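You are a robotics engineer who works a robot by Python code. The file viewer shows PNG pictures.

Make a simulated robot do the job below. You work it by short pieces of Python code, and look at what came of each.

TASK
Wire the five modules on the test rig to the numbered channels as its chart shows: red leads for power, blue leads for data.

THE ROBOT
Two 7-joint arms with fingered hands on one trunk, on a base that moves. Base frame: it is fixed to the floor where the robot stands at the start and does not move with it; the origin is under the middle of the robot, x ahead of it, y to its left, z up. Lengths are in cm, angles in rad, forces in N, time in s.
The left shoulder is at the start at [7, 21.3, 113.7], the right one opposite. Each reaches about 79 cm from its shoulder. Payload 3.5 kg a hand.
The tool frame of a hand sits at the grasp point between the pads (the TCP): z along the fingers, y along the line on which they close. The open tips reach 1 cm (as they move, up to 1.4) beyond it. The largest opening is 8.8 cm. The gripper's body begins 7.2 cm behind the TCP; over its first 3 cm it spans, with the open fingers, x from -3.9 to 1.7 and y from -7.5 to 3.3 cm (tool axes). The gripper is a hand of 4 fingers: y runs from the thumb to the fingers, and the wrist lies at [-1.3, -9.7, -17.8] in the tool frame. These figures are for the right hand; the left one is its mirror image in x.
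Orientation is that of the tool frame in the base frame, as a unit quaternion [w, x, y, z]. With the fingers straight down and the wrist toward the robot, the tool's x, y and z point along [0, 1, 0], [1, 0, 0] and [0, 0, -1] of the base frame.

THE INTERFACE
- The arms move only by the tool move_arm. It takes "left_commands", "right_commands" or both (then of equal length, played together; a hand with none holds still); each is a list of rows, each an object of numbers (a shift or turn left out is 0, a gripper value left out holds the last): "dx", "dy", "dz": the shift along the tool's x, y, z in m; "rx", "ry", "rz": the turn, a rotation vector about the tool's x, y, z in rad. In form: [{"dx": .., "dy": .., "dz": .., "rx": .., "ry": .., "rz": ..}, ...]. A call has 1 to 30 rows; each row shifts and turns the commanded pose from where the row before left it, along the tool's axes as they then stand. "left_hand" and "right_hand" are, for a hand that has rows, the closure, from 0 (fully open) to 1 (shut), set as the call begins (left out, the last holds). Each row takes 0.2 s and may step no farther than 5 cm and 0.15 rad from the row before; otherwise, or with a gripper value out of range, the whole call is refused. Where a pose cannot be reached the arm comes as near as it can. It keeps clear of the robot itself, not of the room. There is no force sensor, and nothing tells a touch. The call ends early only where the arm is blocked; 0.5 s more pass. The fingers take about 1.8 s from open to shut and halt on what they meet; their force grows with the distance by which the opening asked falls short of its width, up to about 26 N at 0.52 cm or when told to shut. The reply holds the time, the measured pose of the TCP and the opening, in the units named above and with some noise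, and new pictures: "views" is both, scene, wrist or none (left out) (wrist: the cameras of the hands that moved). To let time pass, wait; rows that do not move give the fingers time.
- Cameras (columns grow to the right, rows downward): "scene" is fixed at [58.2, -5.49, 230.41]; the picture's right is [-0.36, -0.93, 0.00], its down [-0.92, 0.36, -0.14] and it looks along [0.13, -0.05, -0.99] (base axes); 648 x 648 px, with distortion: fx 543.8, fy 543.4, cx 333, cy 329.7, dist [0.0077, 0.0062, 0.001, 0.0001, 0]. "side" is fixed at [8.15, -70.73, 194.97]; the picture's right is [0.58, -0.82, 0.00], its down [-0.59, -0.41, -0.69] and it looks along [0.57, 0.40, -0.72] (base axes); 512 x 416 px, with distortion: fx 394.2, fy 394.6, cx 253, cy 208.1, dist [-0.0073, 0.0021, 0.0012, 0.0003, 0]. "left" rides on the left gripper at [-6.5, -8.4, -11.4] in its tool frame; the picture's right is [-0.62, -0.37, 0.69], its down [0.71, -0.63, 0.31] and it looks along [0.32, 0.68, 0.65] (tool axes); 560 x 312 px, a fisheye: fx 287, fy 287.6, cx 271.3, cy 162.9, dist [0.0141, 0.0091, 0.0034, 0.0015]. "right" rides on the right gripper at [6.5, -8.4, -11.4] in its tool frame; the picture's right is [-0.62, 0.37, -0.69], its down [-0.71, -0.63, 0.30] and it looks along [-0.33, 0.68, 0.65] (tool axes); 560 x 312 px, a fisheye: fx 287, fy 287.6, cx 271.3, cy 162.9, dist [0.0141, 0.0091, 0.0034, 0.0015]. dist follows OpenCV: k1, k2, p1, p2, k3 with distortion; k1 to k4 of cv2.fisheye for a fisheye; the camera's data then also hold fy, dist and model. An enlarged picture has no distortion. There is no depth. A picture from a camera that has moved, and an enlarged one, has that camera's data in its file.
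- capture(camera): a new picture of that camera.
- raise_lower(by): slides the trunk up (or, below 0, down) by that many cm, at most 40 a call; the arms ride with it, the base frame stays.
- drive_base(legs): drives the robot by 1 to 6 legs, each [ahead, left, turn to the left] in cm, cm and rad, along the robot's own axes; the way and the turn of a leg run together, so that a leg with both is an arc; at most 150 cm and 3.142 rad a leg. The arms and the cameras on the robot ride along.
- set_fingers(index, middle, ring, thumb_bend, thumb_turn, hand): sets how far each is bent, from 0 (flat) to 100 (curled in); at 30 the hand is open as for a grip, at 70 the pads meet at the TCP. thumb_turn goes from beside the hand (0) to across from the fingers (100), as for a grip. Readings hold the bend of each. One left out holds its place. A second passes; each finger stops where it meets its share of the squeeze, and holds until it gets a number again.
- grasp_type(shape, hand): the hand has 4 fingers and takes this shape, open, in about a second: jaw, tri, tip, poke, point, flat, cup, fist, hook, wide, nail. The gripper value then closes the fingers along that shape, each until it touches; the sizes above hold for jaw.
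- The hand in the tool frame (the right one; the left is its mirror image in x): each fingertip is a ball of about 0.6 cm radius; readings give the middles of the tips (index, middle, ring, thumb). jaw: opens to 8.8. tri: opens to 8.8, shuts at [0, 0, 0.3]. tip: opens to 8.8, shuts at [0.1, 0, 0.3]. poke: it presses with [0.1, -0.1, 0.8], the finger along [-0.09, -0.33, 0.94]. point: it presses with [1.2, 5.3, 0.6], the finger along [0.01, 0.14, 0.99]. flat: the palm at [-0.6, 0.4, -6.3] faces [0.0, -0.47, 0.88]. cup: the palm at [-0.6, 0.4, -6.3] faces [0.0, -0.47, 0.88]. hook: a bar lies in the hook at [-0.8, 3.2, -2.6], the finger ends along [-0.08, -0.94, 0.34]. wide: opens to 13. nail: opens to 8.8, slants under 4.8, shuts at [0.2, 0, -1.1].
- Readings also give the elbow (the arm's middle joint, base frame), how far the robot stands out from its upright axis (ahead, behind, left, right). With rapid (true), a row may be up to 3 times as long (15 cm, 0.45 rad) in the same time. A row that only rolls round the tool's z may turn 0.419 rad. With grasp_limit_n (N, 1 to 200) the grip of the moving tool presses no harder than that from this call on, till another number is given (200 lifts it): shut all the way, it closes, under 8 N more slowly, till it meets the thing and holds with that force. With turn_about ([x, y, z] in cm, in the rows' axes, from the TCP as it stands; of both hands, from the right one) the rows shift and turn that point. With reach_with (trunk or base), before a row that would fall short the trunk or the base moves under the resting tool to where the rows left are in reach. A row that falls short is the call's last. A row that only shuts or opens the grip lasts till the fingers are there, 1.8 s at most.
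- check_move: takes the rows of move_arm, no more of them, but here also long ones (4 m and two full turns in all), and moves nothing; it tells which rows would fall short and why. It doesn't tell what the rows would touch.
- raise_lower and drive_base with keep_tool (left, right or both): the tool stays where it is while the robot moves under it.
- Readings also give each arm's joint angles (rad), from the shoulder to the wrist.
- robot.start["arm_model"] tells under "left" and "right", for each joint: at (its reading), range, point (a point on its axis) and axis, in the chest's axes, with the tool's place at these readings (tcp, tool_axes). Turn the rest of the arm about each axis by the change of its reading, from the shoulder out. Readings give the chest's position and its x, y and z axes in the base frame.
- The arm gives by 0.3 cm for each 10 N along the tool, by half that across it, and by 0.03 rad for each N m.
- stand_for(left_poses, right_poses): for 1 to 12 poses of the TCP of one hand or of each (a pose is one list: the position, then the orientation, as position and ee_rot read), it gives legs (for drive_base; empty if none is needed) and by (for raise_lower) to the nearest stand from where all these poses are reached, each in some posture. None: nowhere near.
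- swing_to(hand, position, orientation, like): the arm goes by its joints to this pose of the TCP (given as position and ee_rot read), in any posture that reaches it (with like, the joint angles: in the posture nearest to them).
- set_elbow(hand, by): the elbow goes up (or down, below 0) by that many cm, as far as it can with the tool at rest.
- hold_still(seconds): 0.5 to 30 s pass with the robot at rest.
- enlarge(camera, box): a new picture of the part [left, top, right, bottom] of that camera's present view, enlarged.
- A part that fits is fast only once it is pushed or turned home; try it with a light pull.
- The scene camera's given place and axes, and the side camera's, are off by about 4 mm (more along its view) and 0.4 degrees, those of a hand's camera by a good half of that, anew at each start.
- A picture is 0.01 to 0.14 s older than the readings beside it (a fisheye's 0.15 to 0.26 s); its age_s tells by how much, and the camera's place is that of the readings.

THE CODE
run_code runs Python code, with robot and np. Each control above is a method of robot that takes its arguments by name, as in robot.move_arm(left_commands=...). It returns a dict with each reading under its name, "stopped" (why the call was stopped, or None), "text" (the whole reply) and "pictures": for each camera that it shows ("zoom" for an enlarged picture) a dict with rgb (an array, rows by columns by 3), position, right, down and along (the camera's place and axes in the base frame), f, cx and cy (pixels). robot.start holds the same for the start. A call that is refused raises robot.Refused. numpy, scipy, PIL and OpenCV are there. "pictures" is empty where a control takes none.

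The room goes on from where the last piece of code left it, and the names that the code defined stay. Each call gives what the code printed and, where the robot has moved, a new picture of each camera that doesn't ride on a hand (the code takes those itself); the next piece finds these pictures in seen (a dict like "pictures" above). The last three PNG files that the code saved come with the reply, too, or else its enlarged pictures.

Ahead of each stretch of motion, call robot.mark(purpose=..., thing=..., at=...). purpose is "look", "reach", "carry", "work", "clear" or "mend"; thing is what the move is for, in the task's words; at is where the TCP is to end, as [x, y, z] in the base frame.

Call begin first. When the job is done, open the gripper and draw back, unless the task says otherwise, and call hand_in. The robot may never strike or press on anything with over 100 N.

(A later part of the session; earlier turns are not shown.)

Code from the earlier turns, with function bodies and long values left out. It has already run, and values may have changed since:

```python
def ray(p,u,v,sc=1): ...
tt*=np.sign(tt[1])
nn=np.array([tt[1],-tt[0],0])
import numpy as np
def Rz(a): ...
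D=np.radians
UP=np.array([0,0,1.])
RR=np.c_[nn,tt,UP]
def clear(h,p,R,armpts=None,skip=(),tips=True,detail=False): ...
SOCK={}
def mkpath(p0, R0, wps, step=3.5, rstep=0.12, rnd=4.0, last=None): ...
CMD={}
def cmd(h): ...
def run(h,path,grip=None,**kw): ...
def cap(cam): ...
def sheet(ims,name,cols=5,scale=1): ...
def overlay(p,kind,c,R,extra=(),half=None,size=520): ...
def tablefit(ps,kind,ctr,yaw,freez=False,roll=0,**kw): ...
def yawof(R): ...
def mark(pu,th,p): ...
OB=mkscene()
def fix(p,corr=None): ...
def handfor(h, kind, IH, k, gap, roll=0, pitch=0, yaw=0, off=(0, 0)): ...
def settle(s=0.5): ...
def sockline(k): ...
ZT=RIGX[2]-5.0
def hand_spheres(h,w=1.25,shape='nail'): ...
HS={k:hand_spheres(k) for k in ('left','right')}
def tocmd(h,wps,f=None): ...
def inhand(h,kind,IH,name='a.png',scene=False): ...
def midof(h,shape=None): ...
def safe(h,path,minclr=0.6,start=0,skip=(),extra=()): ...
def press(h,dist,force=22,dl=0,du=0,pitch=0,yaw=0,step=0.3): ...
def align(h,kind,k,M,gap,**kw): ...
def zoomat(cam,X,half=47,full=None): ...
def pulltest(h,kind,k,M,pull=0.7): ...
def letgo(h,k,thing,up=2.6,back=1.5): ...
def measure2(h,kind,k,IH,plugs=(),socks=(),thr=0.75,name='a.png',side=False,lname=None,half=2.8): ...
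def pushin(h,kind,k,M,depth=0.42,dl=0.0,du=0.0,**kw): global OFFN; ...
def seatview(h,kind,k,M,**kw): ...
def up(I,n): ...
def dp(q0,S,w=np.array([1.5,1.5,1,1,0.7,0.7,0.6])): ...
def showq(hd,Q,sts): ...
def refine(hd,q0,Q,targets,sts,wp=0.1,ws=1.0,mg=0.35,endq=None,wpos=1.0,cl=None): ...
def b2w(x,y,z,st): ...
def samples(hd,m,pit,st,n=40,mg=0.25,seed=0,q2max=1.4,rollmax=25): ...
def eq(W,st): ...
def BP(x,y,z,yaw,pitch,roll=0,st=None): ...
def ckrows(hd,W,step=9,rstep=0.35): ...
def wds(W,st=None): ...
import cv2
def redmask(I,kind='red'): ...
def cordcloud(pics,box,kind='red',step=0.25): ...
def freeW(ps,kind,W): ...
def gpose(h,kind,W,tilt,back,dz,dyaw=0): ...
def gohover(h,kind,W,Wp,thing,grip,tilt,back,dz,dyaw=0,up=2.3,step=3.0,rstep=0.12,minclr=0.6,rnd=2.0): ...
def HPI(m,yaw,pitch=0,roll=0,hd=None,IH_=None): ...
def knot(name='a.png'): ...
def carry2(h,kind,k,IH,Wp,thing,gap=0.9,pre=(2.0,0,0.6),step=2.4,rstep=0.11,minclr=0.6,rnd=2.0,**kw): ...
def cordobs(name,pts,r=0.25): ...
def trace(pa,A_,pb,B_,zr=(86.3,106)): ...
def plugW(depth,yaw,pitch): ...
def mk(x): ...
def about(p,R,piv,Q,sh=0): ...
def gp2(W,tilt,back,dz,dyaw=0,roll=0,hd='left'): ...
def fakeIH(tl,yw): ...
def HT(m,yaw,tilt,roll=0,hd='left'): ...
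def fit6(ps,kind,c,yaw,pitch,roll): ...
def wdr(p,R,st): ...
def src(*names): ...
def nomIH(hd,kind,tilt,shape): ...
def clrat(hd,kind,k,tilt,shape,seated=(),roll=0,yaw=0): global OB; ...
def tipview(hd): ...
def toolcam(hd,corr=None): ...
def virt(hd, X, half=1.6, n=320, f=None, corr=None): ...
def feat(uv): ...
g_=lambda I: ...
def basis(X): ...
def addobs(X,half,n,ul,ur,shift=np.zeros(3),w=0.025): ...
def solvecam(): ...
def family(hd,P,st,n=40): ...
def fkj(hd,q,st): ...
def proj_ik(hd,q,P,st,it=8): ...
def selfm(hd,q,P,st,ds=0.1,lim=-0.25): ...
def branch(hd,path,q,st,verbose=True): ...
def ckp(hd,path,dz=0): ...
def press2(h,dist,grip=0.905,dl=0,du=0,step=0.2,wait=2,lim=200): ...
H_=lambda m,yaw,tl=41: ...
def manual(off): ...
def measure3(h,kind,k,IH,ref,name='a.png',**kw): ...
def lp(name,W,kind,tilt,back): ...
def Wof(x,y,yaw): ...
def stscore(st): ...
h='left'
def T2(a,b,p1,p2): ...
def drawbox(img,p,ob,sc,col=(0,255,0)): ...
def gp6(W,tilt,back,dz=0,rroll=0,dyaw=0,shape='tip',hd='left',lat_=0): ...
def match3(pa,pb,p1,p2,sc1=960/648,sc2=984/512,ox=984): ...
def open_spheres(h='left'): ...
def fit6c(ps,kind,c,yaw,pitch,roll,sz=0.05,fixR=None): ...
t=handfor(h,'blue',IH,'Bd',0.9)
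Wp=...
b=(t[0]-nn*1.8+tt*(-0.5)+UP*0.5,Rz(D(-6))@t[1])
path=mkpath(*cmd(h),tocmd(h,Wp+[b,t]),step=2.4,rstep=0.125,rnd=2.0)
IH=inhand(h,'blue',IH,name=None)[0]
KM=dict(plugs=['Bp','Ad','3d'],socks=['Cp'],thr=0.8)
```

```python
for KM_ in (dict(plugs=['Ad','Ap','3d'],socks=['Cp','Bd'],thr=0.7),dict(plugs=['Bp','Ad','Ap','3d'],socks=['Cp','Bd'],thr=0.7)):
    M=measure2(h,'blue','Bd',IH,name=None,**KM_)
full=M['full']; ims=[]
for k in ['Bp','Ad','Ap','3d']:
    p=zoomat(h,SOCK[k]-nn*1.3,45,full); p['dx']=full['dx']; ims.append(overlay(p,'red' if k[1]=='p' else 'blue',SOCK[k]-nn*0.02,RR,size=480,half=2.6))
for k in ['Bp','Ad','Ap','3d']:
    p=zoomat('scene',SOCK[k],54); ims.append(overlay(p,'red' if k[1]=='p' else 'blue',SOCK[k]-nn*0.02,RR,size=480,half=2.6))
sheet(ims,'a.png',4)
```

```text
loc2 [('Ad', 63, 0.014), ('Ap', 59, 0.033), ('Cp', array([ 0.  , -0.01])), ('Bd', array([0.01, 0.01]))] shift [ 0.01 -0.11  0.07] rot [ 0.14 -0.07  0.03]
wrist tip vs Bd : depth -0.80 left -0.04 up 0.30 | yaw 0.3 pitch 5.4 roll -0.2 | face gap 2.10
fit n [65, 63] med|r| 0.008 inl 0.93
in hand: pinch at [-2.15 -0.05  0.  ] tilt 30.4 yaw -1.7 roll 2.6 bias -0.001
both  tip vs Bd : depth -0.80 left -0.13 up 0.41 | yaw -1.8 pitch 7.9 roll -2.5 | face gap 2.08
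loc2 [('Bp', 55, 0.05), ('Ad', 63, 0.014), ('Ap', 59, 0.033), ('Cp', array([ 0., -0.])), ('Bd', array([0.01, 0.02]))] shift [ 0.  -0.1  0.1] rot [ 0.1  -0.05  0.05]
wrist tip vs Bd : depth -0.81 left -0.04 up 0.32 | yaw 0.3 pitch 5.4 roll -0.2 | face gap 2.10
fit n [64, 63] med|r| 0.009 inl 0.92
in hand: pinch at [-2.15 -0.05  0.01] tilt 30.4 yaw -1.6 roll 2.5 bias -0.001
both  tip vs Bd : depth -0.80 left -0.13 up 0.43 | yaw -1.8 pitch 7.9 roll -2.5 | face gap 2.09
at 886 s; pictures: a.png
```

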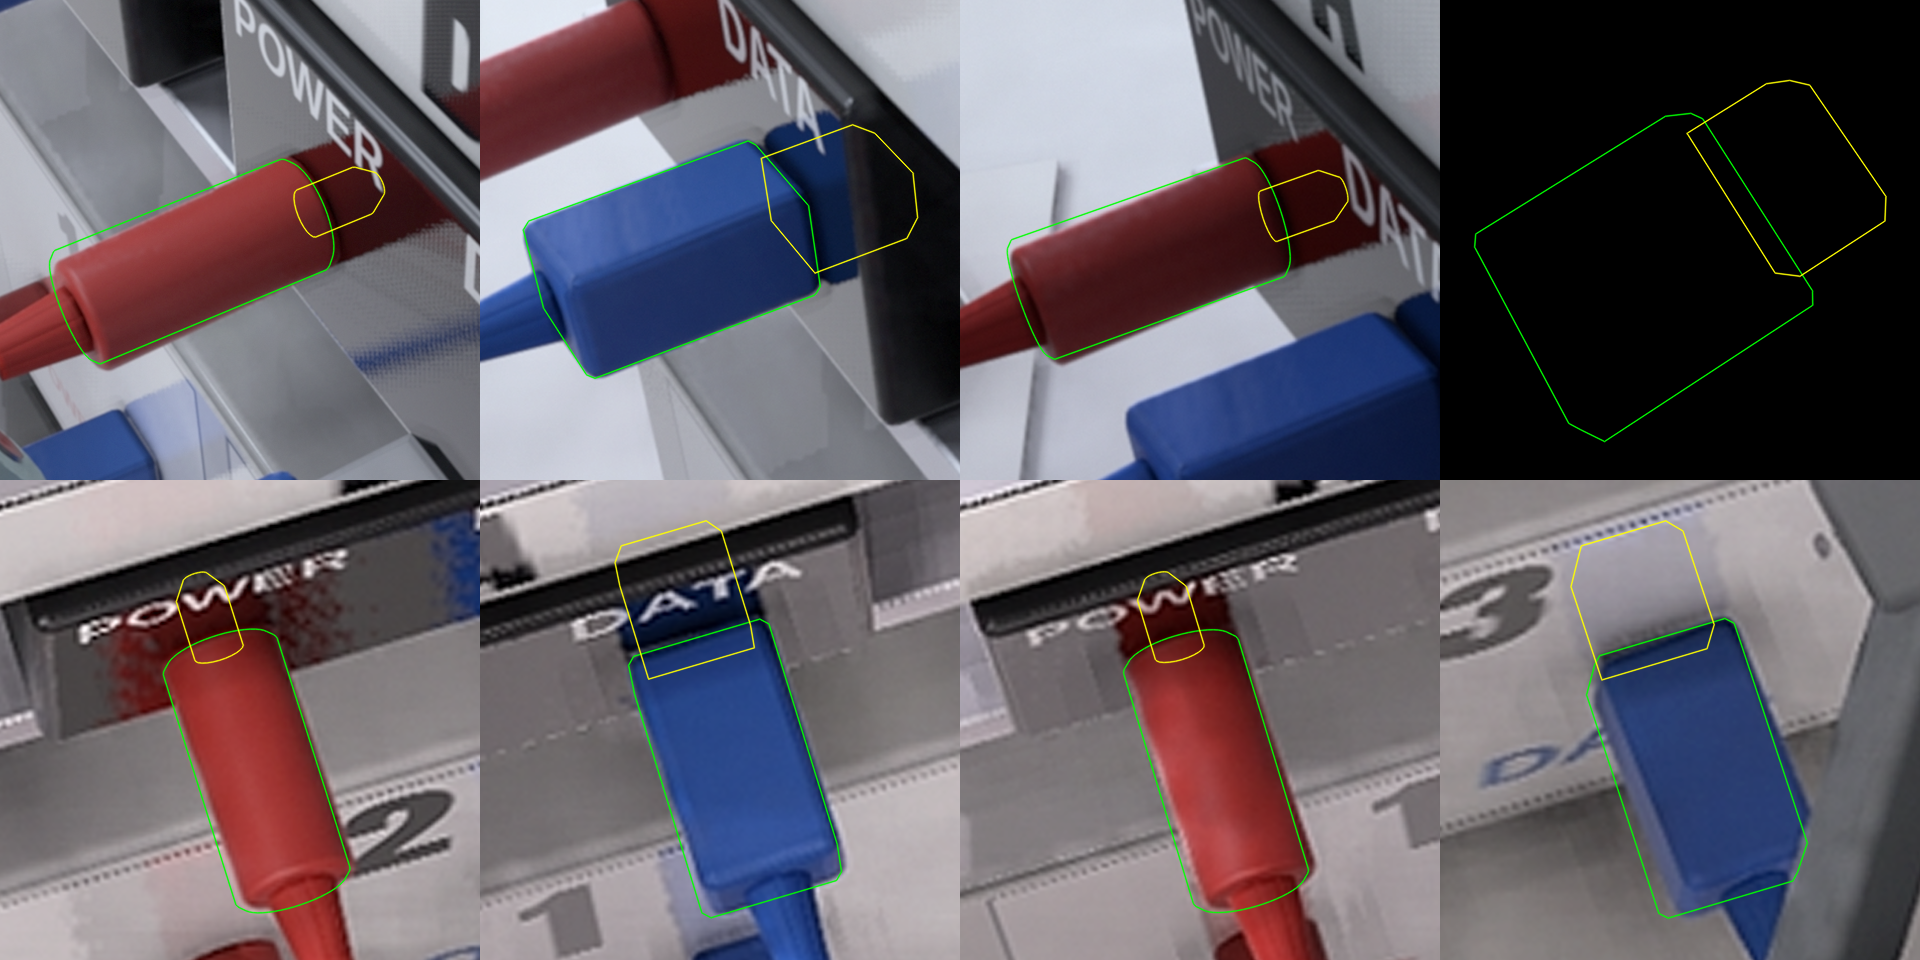

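```python
KM=dict(plugs=['Ad'],socks=['Cp','Bd'],thr=0.7)
M=measure2(h,'blue','Bd',IH,name=None,**KM)
sheet([overlay(p,'blue',*W_,extra=[sockline('Bd')],size=660,half=2.6) for W_ in (M['W'],M['Wb']) for p in (M['pz'],M['scene'])],'a.png',2)
```

```text
loc2 [('Ad', 62, 0.015), ('Cp', array([ 0., -0.])), ('Bd', array([0.  , 0.01]))] shift [ 0.01 -0.1   0.07] rot [ 0.09 -0.03  0.02]
wrist tip vs Bd : depth -0.80 left -0.04 up 0.30 | yaw 0.3 pitch 5.4 roll -0.3 | face gap 2.09
fit n [63, 63] med|r| 0.009 inl 0.93
in hand: pinch at [-2.14 -0.04 -0.  ] tilt 30.4 yaw -1.6 roll 2.6 bias -0.001
both  tip vs Bd : depth -0.80 left -0.13 up 0.41 | yaw -1.8 pitch 7.9 roll -2.6 | face gap 2.08
at 886 s; pictures: a.png
```

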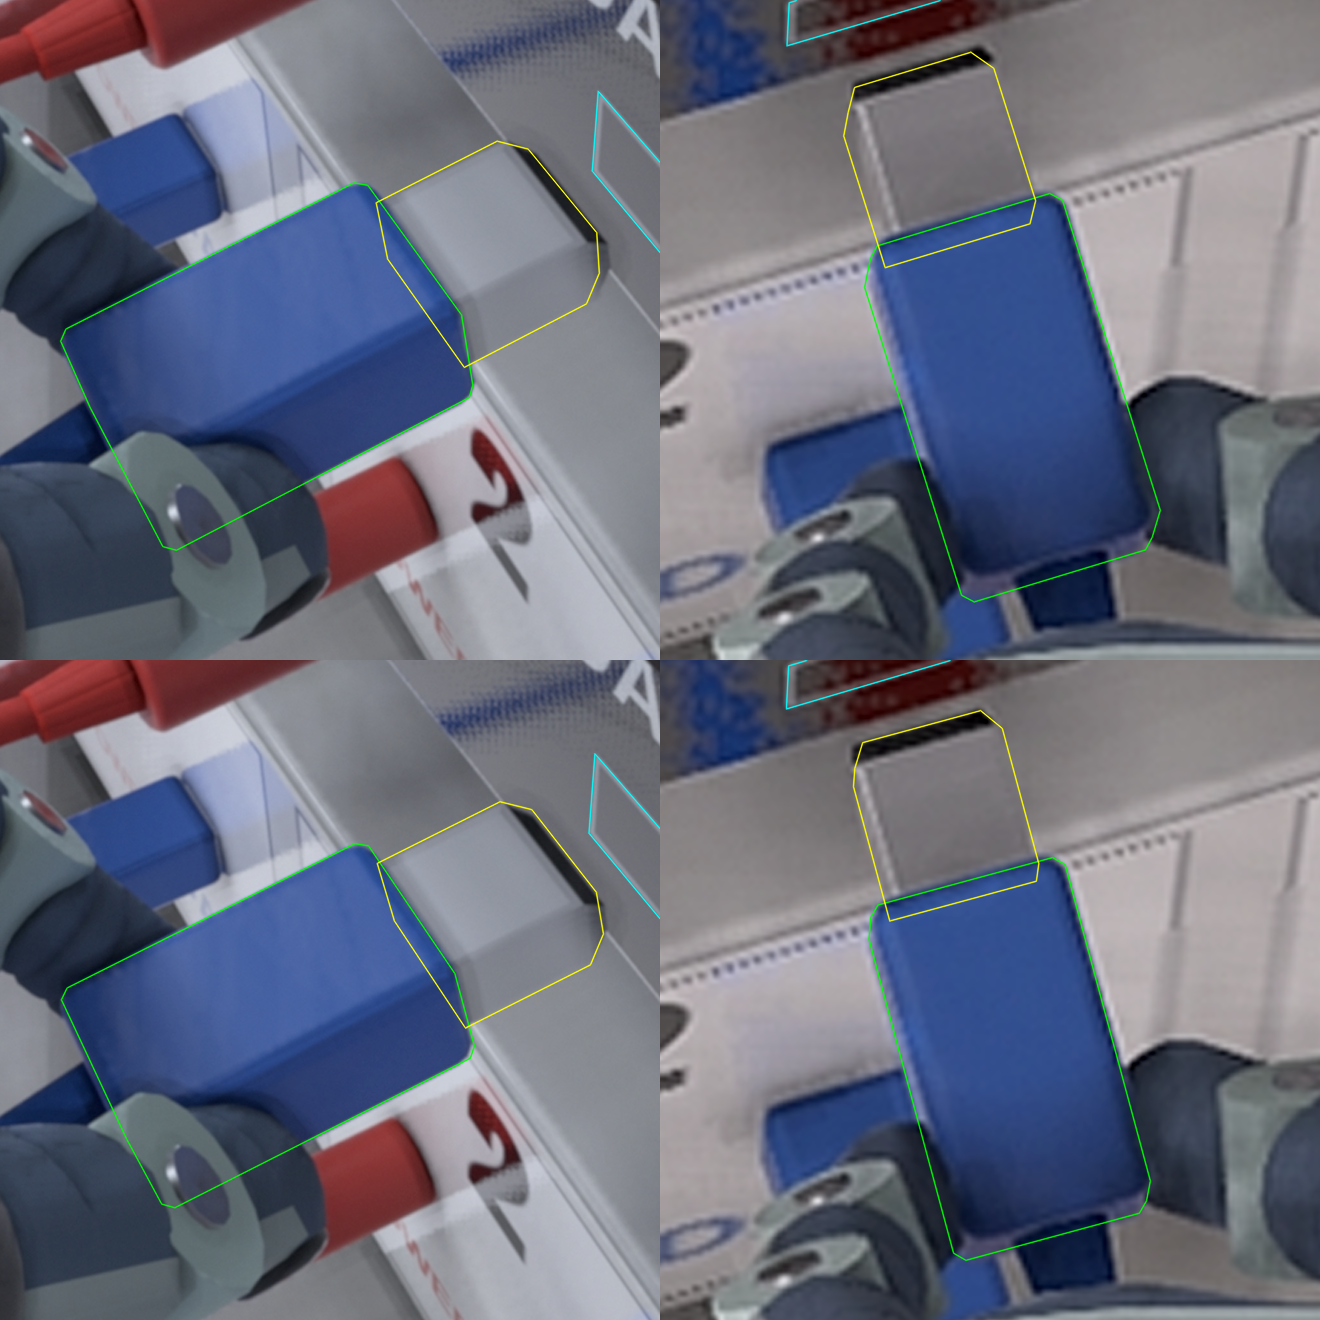

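```python
align(h,'blue','Bd',M,0.25,yaw=-0.5,pitch=-0.5,roll=-1.0)
M=measure2(h,'blue','Bd',M['IHb'],name=None,**KM)
sheet([overlay(p,'blue',*W_,extra=[sockline('Bd')],size=500,half=2.8) for W_ in (M['W'],M['Wb']) for p in (M['pz'],M['scene'])],'a.png',4)
```

```text
seated clr {'rigtop': 2.0, 'mod1': 1.5, 'mod2': 2.9, 'plugBp': 0.6, 'cordR4_0': 2.2, 'cordR4_1': 2.6, 'cordR4_2': 4.9}
left t=887.2 at [ 93.61 -23.74 102.83] err [-0.03 -0.03  0.18] rot err deg [ 0.05 -0.16 -0.16] open 0.7
loc2 [('Ad', 63, 0.012), ('Cp', array([0., 0.]))] shift [ 0.   -0.04  0.07] rot [ 0.02 -0.04 -0.03]
wrist tip vs Bd : depth -0.15 left 0.01 up -0.09 | yaw 1.8 pitch -1.3 roll 1.9 | face gap 1.45
fit n [59, 58] med|r| 0.009 inl 0.93
in hand: pinch at [-2.13 -0.02 -0.01] tilt 29.3 yaw -1.3 roll 3.1 bias 0.001
both  tip vs Bd : depth -0.14 left -0.10 up 0.08 | yaw -0.4 pitch 1.8 roll -1.3 | face gap 1.44
at 888 s; pictures: scene, side, a.png
```

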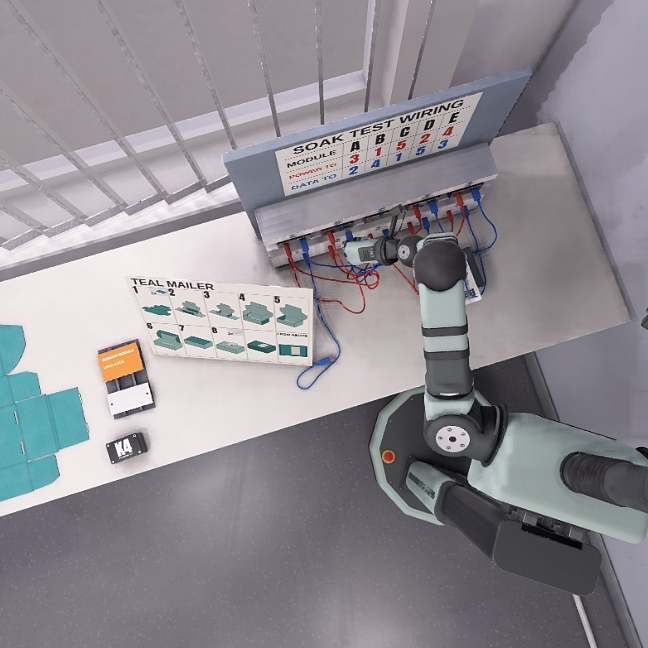

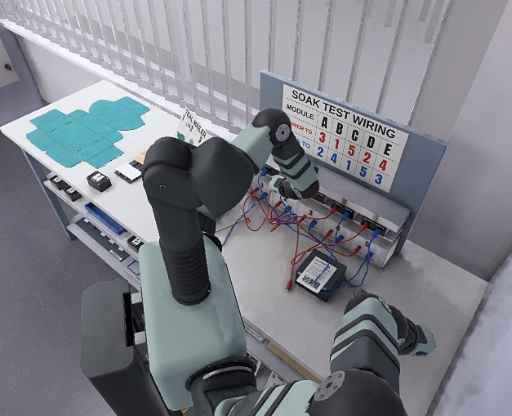

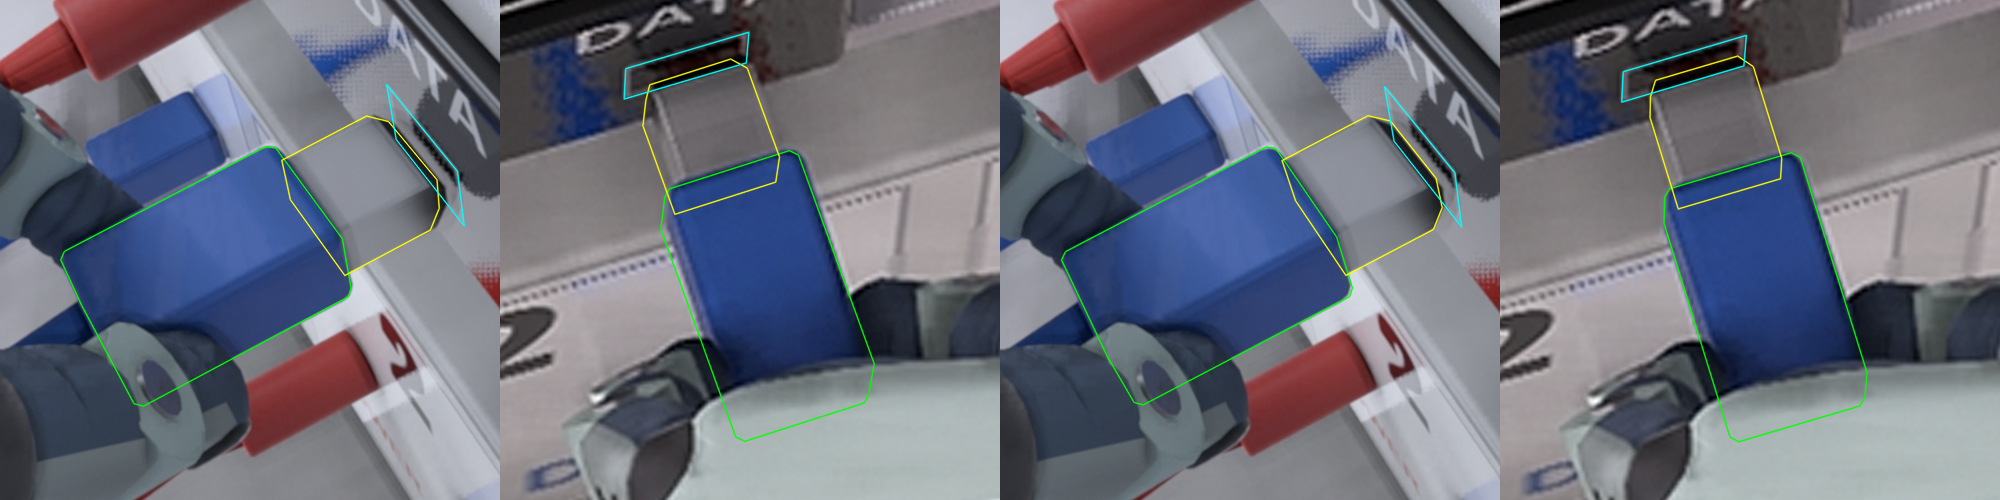

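```python
M['eb']=np.array([-0.14,-0.06,0.01])
M=pushin(h,'blue','Bd',M,0.6,**KM)
```

```text
left t=889.4 at [ 94.26 -23.56 102.91] err [-0.12  0.15  0.27] rot err deg [ 0.2   0.05 -0.24] open 0.7
loc2 [('Ad', 63, 0.012), ('Cp', array([0., 0.]))] shift [ 0.01 -0.08  0.01] rot [-0.03  0.04  0.02]
wrist tip vs Bd : depth 0.32 left 0.06 up 0.02 | yaw 0.3 pitch -0.2 roll 1.7 | face gap 0.98
fit n [58, 55] med|r| 0.006 inl 0.95
in hand: pinch at [-2.07 -0.02 -0.  ] tilt 29.9 yaw -1.7 roll 2.4 bias 0.001
both  tip vs Bd : depth 0.33 left 0.03 up 0.07 | yaw -0.7 pitch 1.0 roll -0.7 | face gap 0.97
load [ 0.21 -0.09 -0.06]
at 890 s; pictures: scene, side, a.png
```

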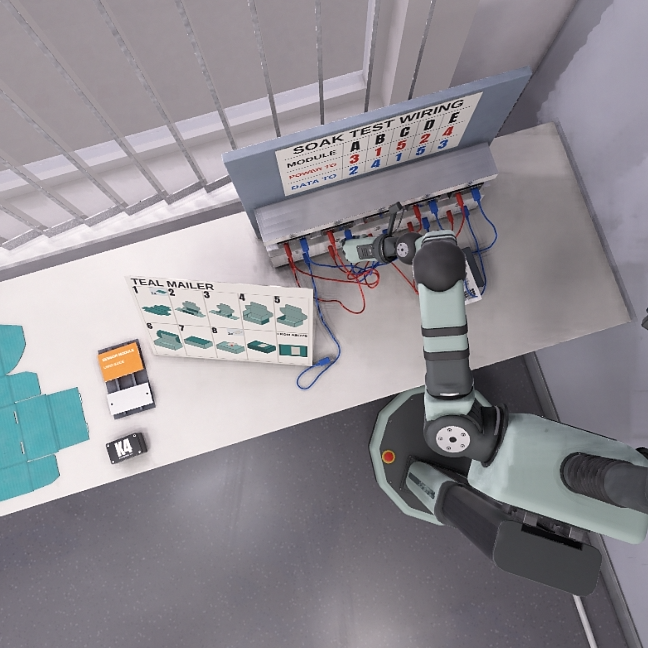

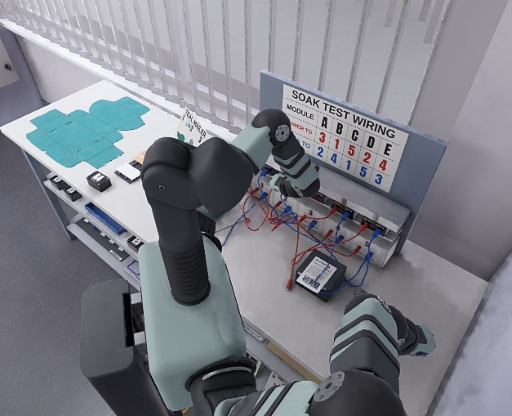

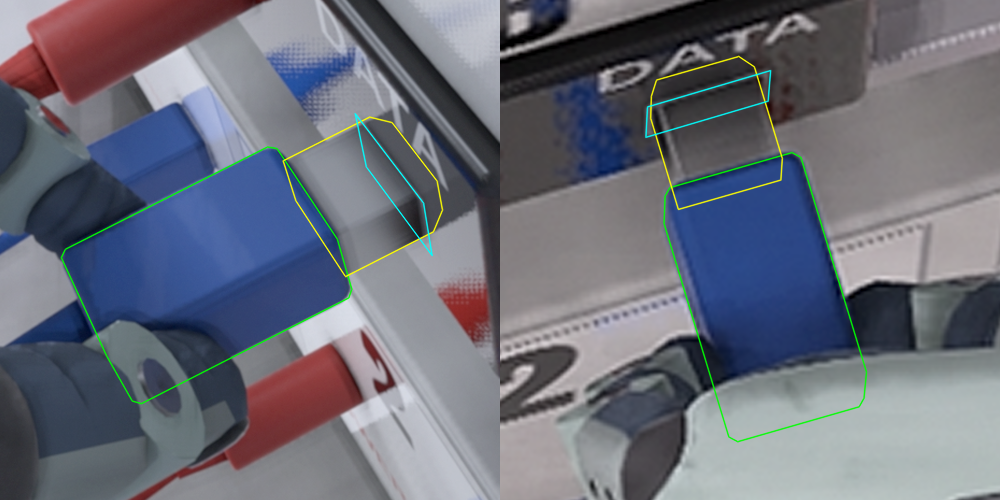

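```python
mark('work','press the blue plug home in B DATA',CMD[h][0]+nn*1.45)
press(h,1.45,force=22,dl=-0.2,du=-0.1)
M=seatview(h,'blue','Bd',M,**KM)
```

```text
left t=892.0 at [ 95.03 -23.54 102.73] err [-0.78  0.48  0.19] rot err deg [0.42 0.54 0.31] open 0.61
loc2 [('Ad', 63, 0.01), ('Cp', array([0., 0.]))] shift [-0.01 -0.02  0.07] rot [ 0.05 -0.07 -0.01]
wrist tip vs Bd : depth 1.19 left 0.07 up -0.06 | yaw 0.4 pitch 0.1 roll 2.0 | face gap 0.11
fit n [61, 48] med|r| 0.009 inl 0.89
in hand: pinch at [-1.92  0.06 -0.02] tilt 29.3 yaw -1.6 roll 2.3 bias -0.005
both  tip vs Bd : depth 1.20 left -0.01 up 0.06 | yaw -0.4 pitch 1.1 roll -0.3 | face gap 0.10
load [ 0.63 -0.18 -0.1 ]
{'rigtop': 1.9, 'mod1': 1.4, 'mod2': 2.8, 'plugBp': 0.7, 'cordR4_0': 2.3, 'cordR4_1': 2.6, 'cordR4_2': 5.0}
at 893 s; pictures: scene, side, a.png
```

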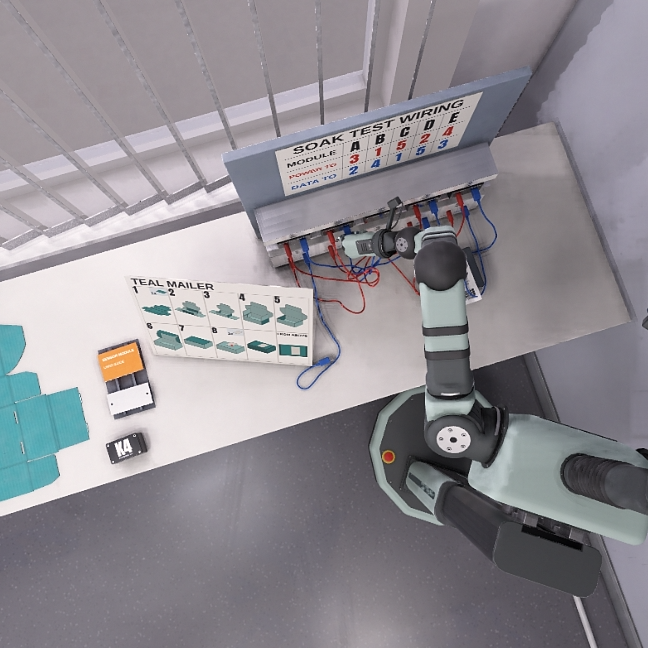

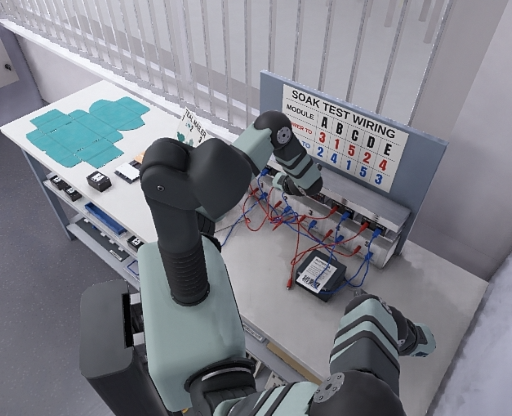

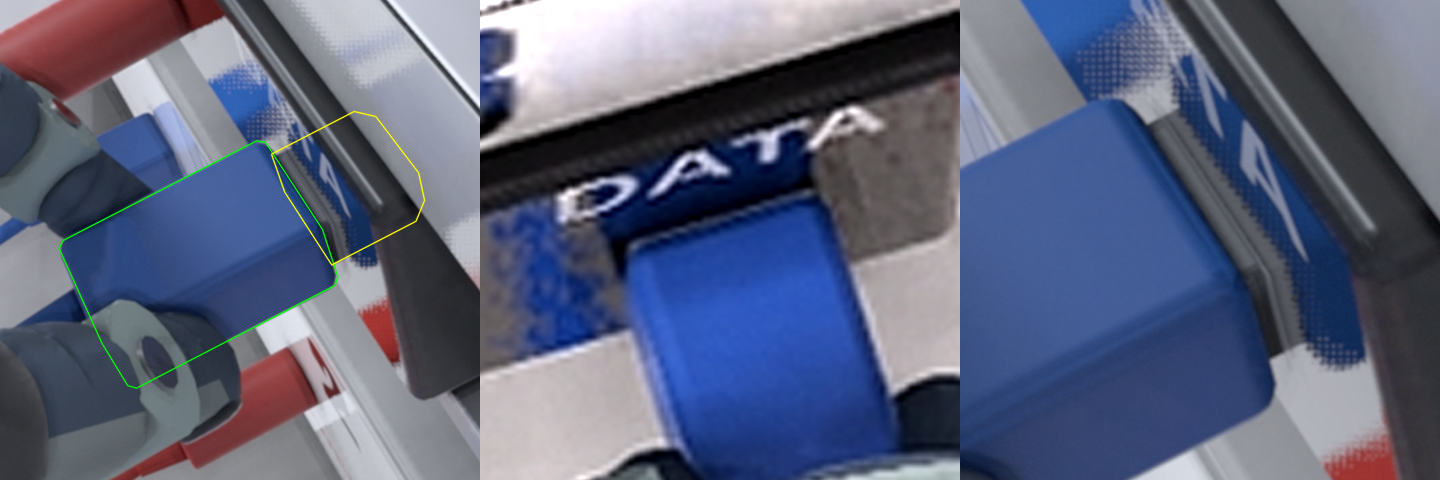

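```python
press2(h,0.35,grip=1.0,lim=24,wait=1,step=0.18)
M=seatview(h,'blue','Bd',M,**KM)
```

```text
left t=893.8 at [ 95.34 -23.8  102.78] err [-0.82  0.25  0.24] rot err deg [0.31 0.55 0.28] open 0.59
loc2 [('Ad', 63, 0.011)] shift [ 0.02 -0.03 -0.04] rot [-0.05  0.05  0.02]
wrist tip vs Bd : depth 1.65 left 0.13 up -0.02 | yaw 0.5 pitch 0.7 roll 1.7 | face gap -0.35
fit n [56, 34] med|r| 0.008 inl 0.94
in hand: pinch at [-2.2   0.12 -0.1 ] tilt 29.4 yaw -1.0 roll 2.2 bias -0.008
both  tip vs Bd : depth 1.63 left 0.03 up 0.14 | yaw 0.2 pitch 1.0 roll -0.4 | face gap -0.33
load [ 0.83 -0.24 -0.12]
{'rigtop': 1.7, 'mod0': 5.9, 'mod1': 1.2, 'mod2': 2.7, 'plugBp': 0.6, 'cordR4_0': 2.3, 'cordR4_1': 2.6, 'cordR4_2': 5.1}
at 894 s; pictures: scene, side, a.png
```

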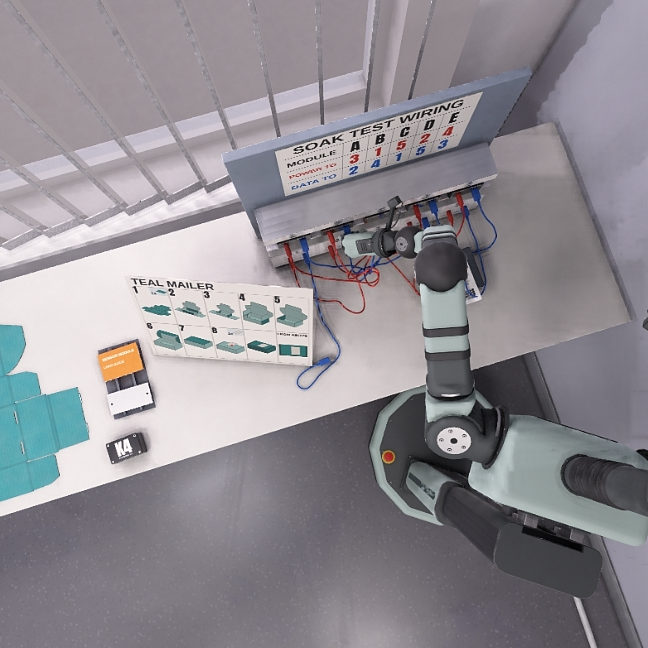

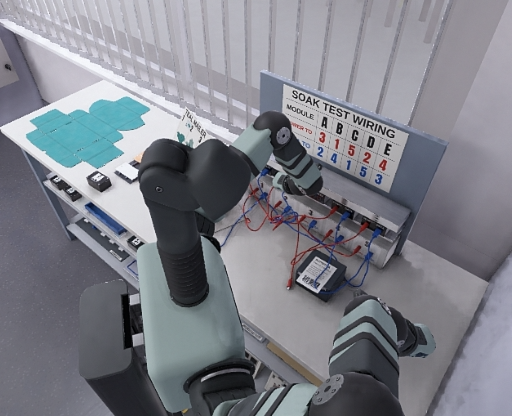

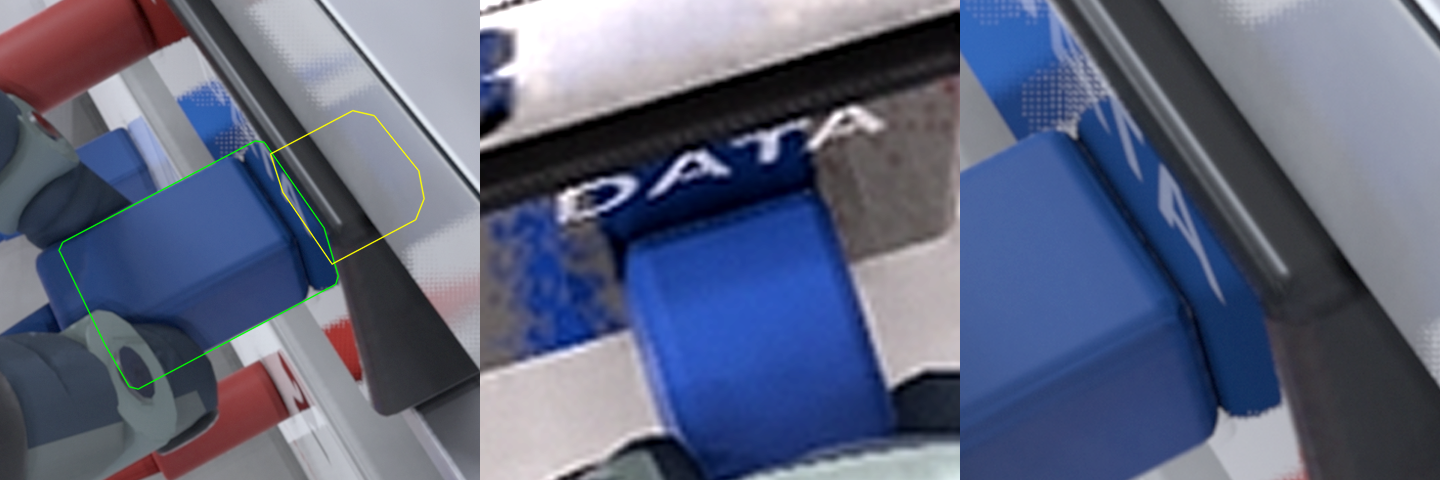

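```python
pulltest(h,'blue','Bd',M,0.7)
```

```text
left t=896.0 at [ 94.84 -23.69 102.75] err [0.19 0.05 0.16] rot err deg [ 0.2  -0.06 -0.24] open 0.78
hand moved [-0.62  0.03 -0.1 ]
at 897 s; pictures: scene, side, a.png
```

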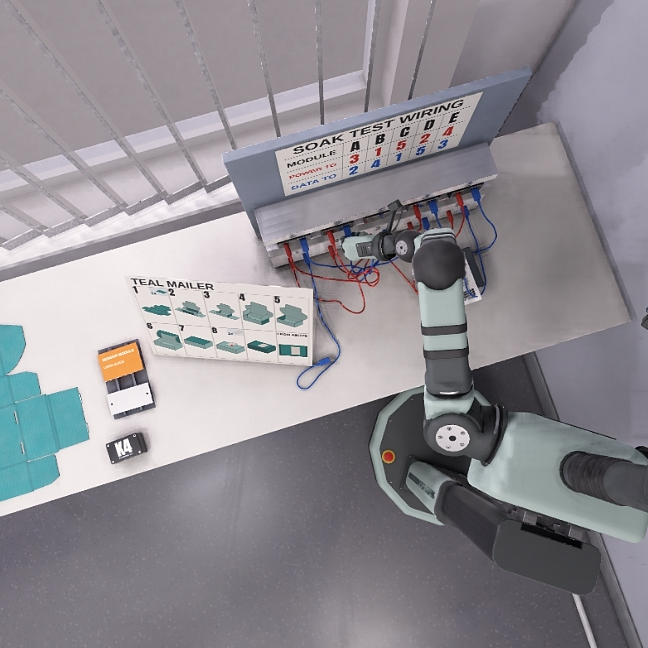

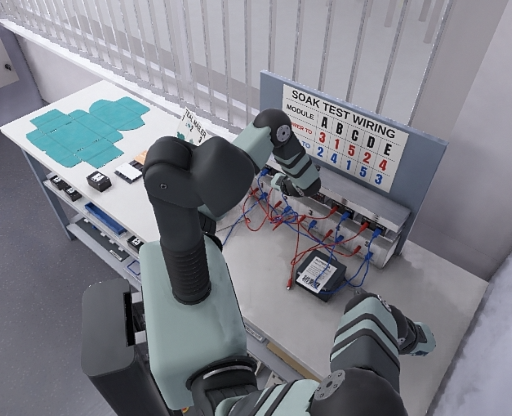

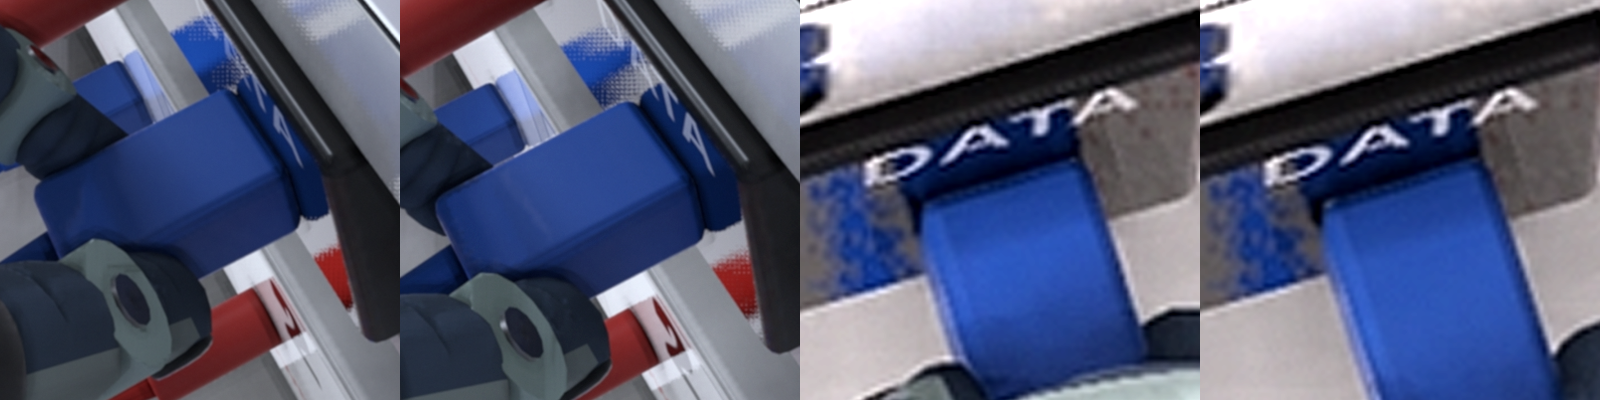

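```python
letgo(h,'Bd','blue plug in B DATA')
c0=np.array([78,-37,ZT+2])
s1=zoomat('scene',c0,60); s2=zoomat('side',c0,52)
sheet([cv2.resize(s1['rgb'],(960,960),interpolation=cv2.INTER_CUBIC),cv2.resize(s2['rgb'],(984,800),interpolation=cv2.INTER_CUBIC)],'a.png',2)
```

```text
open 2.34 tips [0.04, 1.72, 0.38] [-0.05, -1.85, 0.31] None
left t=898.9 at [ 93.01 -23.54 105.28] err [-0.15  0.08  0.09] rot err deg [ 0.16 -0.06 -0.13] open 2.37
at 899 s; pictures: scene, side, a.png
```

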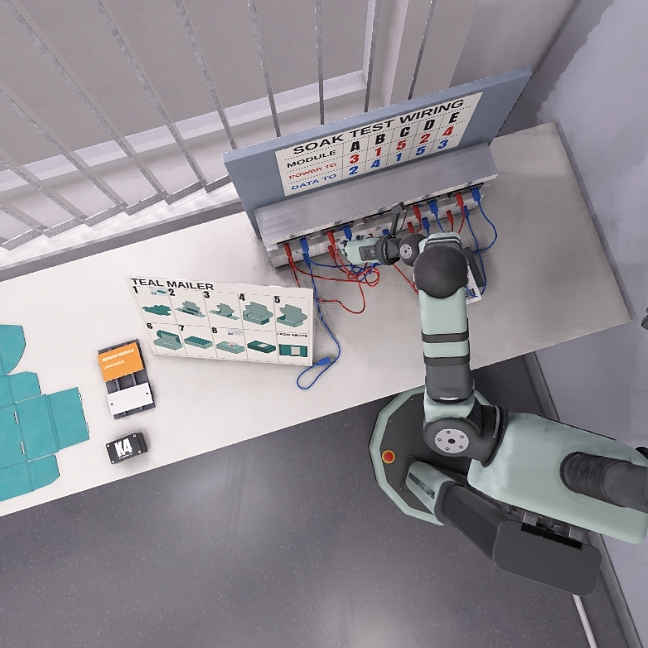

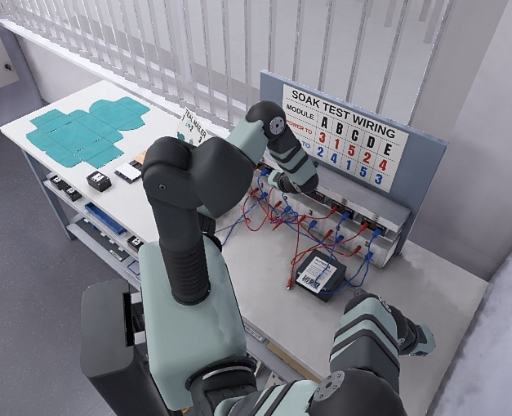

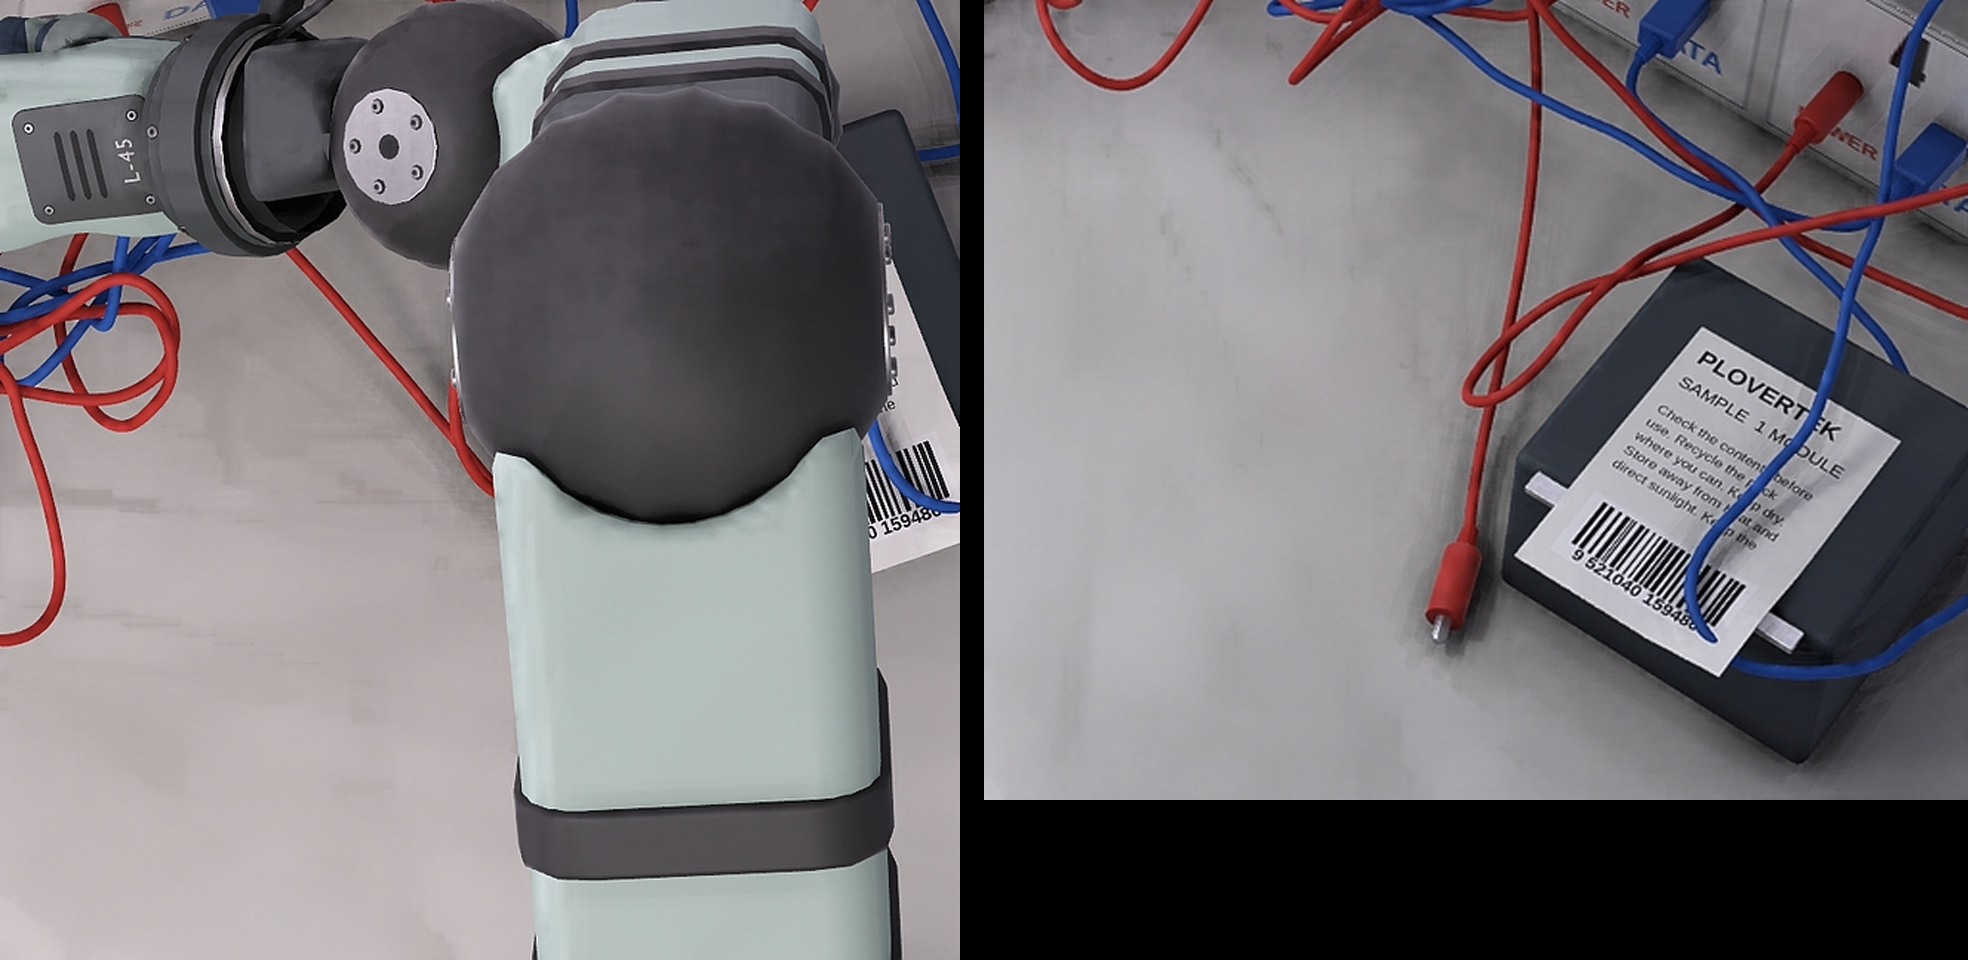

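```python
o,d=ray(fix(s2),1454-984,582,sc=984/512); X=o+d*(ZT+0.65-o[2])/d[2]; print(X)
z2=zoomat('side',X,43)
Wr=tablefit([z2],'red',X[:2],D(-162)); print(Wr if not isinstance(Wr,tuple) else (Wr[0],np.degrees(yawof(Wr[1]))))
HS['left']=hand_spheres('left',1.5,'nail')
for tilt in(15,22,28):
    for rl in(0,10,20):
        g,G=gp6(Wr,tilt,2.2,-0.08,rroll=rl,dyaw=-1.5,shape='nail'); print(tilt,rl,{k:v for k,v in clear('left',g,G,detail=True).items() if k in('printer','label','table')},wds([(g,G)]))
k2=zoomat('side',np.array([88,-30,ZT+8]),43)
sheet([overlay(z2,'red',*Wr,size=800,half=3.2),cv2.resize(k2['rgb'],(984,800),interpolation=cv2.INTER_CUBIC)],'a.png',2)
```

```text
[ 72.11 -39.92  86.78]
fit n [62] med|r| 0.014 inl 1.00
red centre [ 71.99 -39.97  86.78] yaw -162.4 pitch -0.0
(array([ 70.66, -40.39,  86.78]), np.float64(-162.36934248302762))
15 0 {'table': -0.0, 'printer': -1.8, 'label': 1.2} [38.0]
15 10 {'table': -0.3, 'printer': -1.7, 'label': 1.8} [38.0]
15 20 {'table': -0.8, 'printer': -1.5, 'label': 2.2} [40.0]
22 0 {'table': -0.0, 'printer': -2.1, 'label': 1.4} [40.0]
22 10 {'table': -0.3, 'printer': -1.9, 'label': 2.0} [40.0]
22 20 {'table': -0.8, 'printer': -1.7, 'label': 2.4} [41.0]
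28 0 {'table': -0.1, 'printer': -2.2, 'label': 1.7} [41.0]
28 10 {'table': -0.3, 'printer': -2.1, 'label': 2.2} [42.0]
28 20 {'table': -0.8, 'printer': -1.9, 'label': 2.5} [43.0]
at 899 s; pictures: a.png
```

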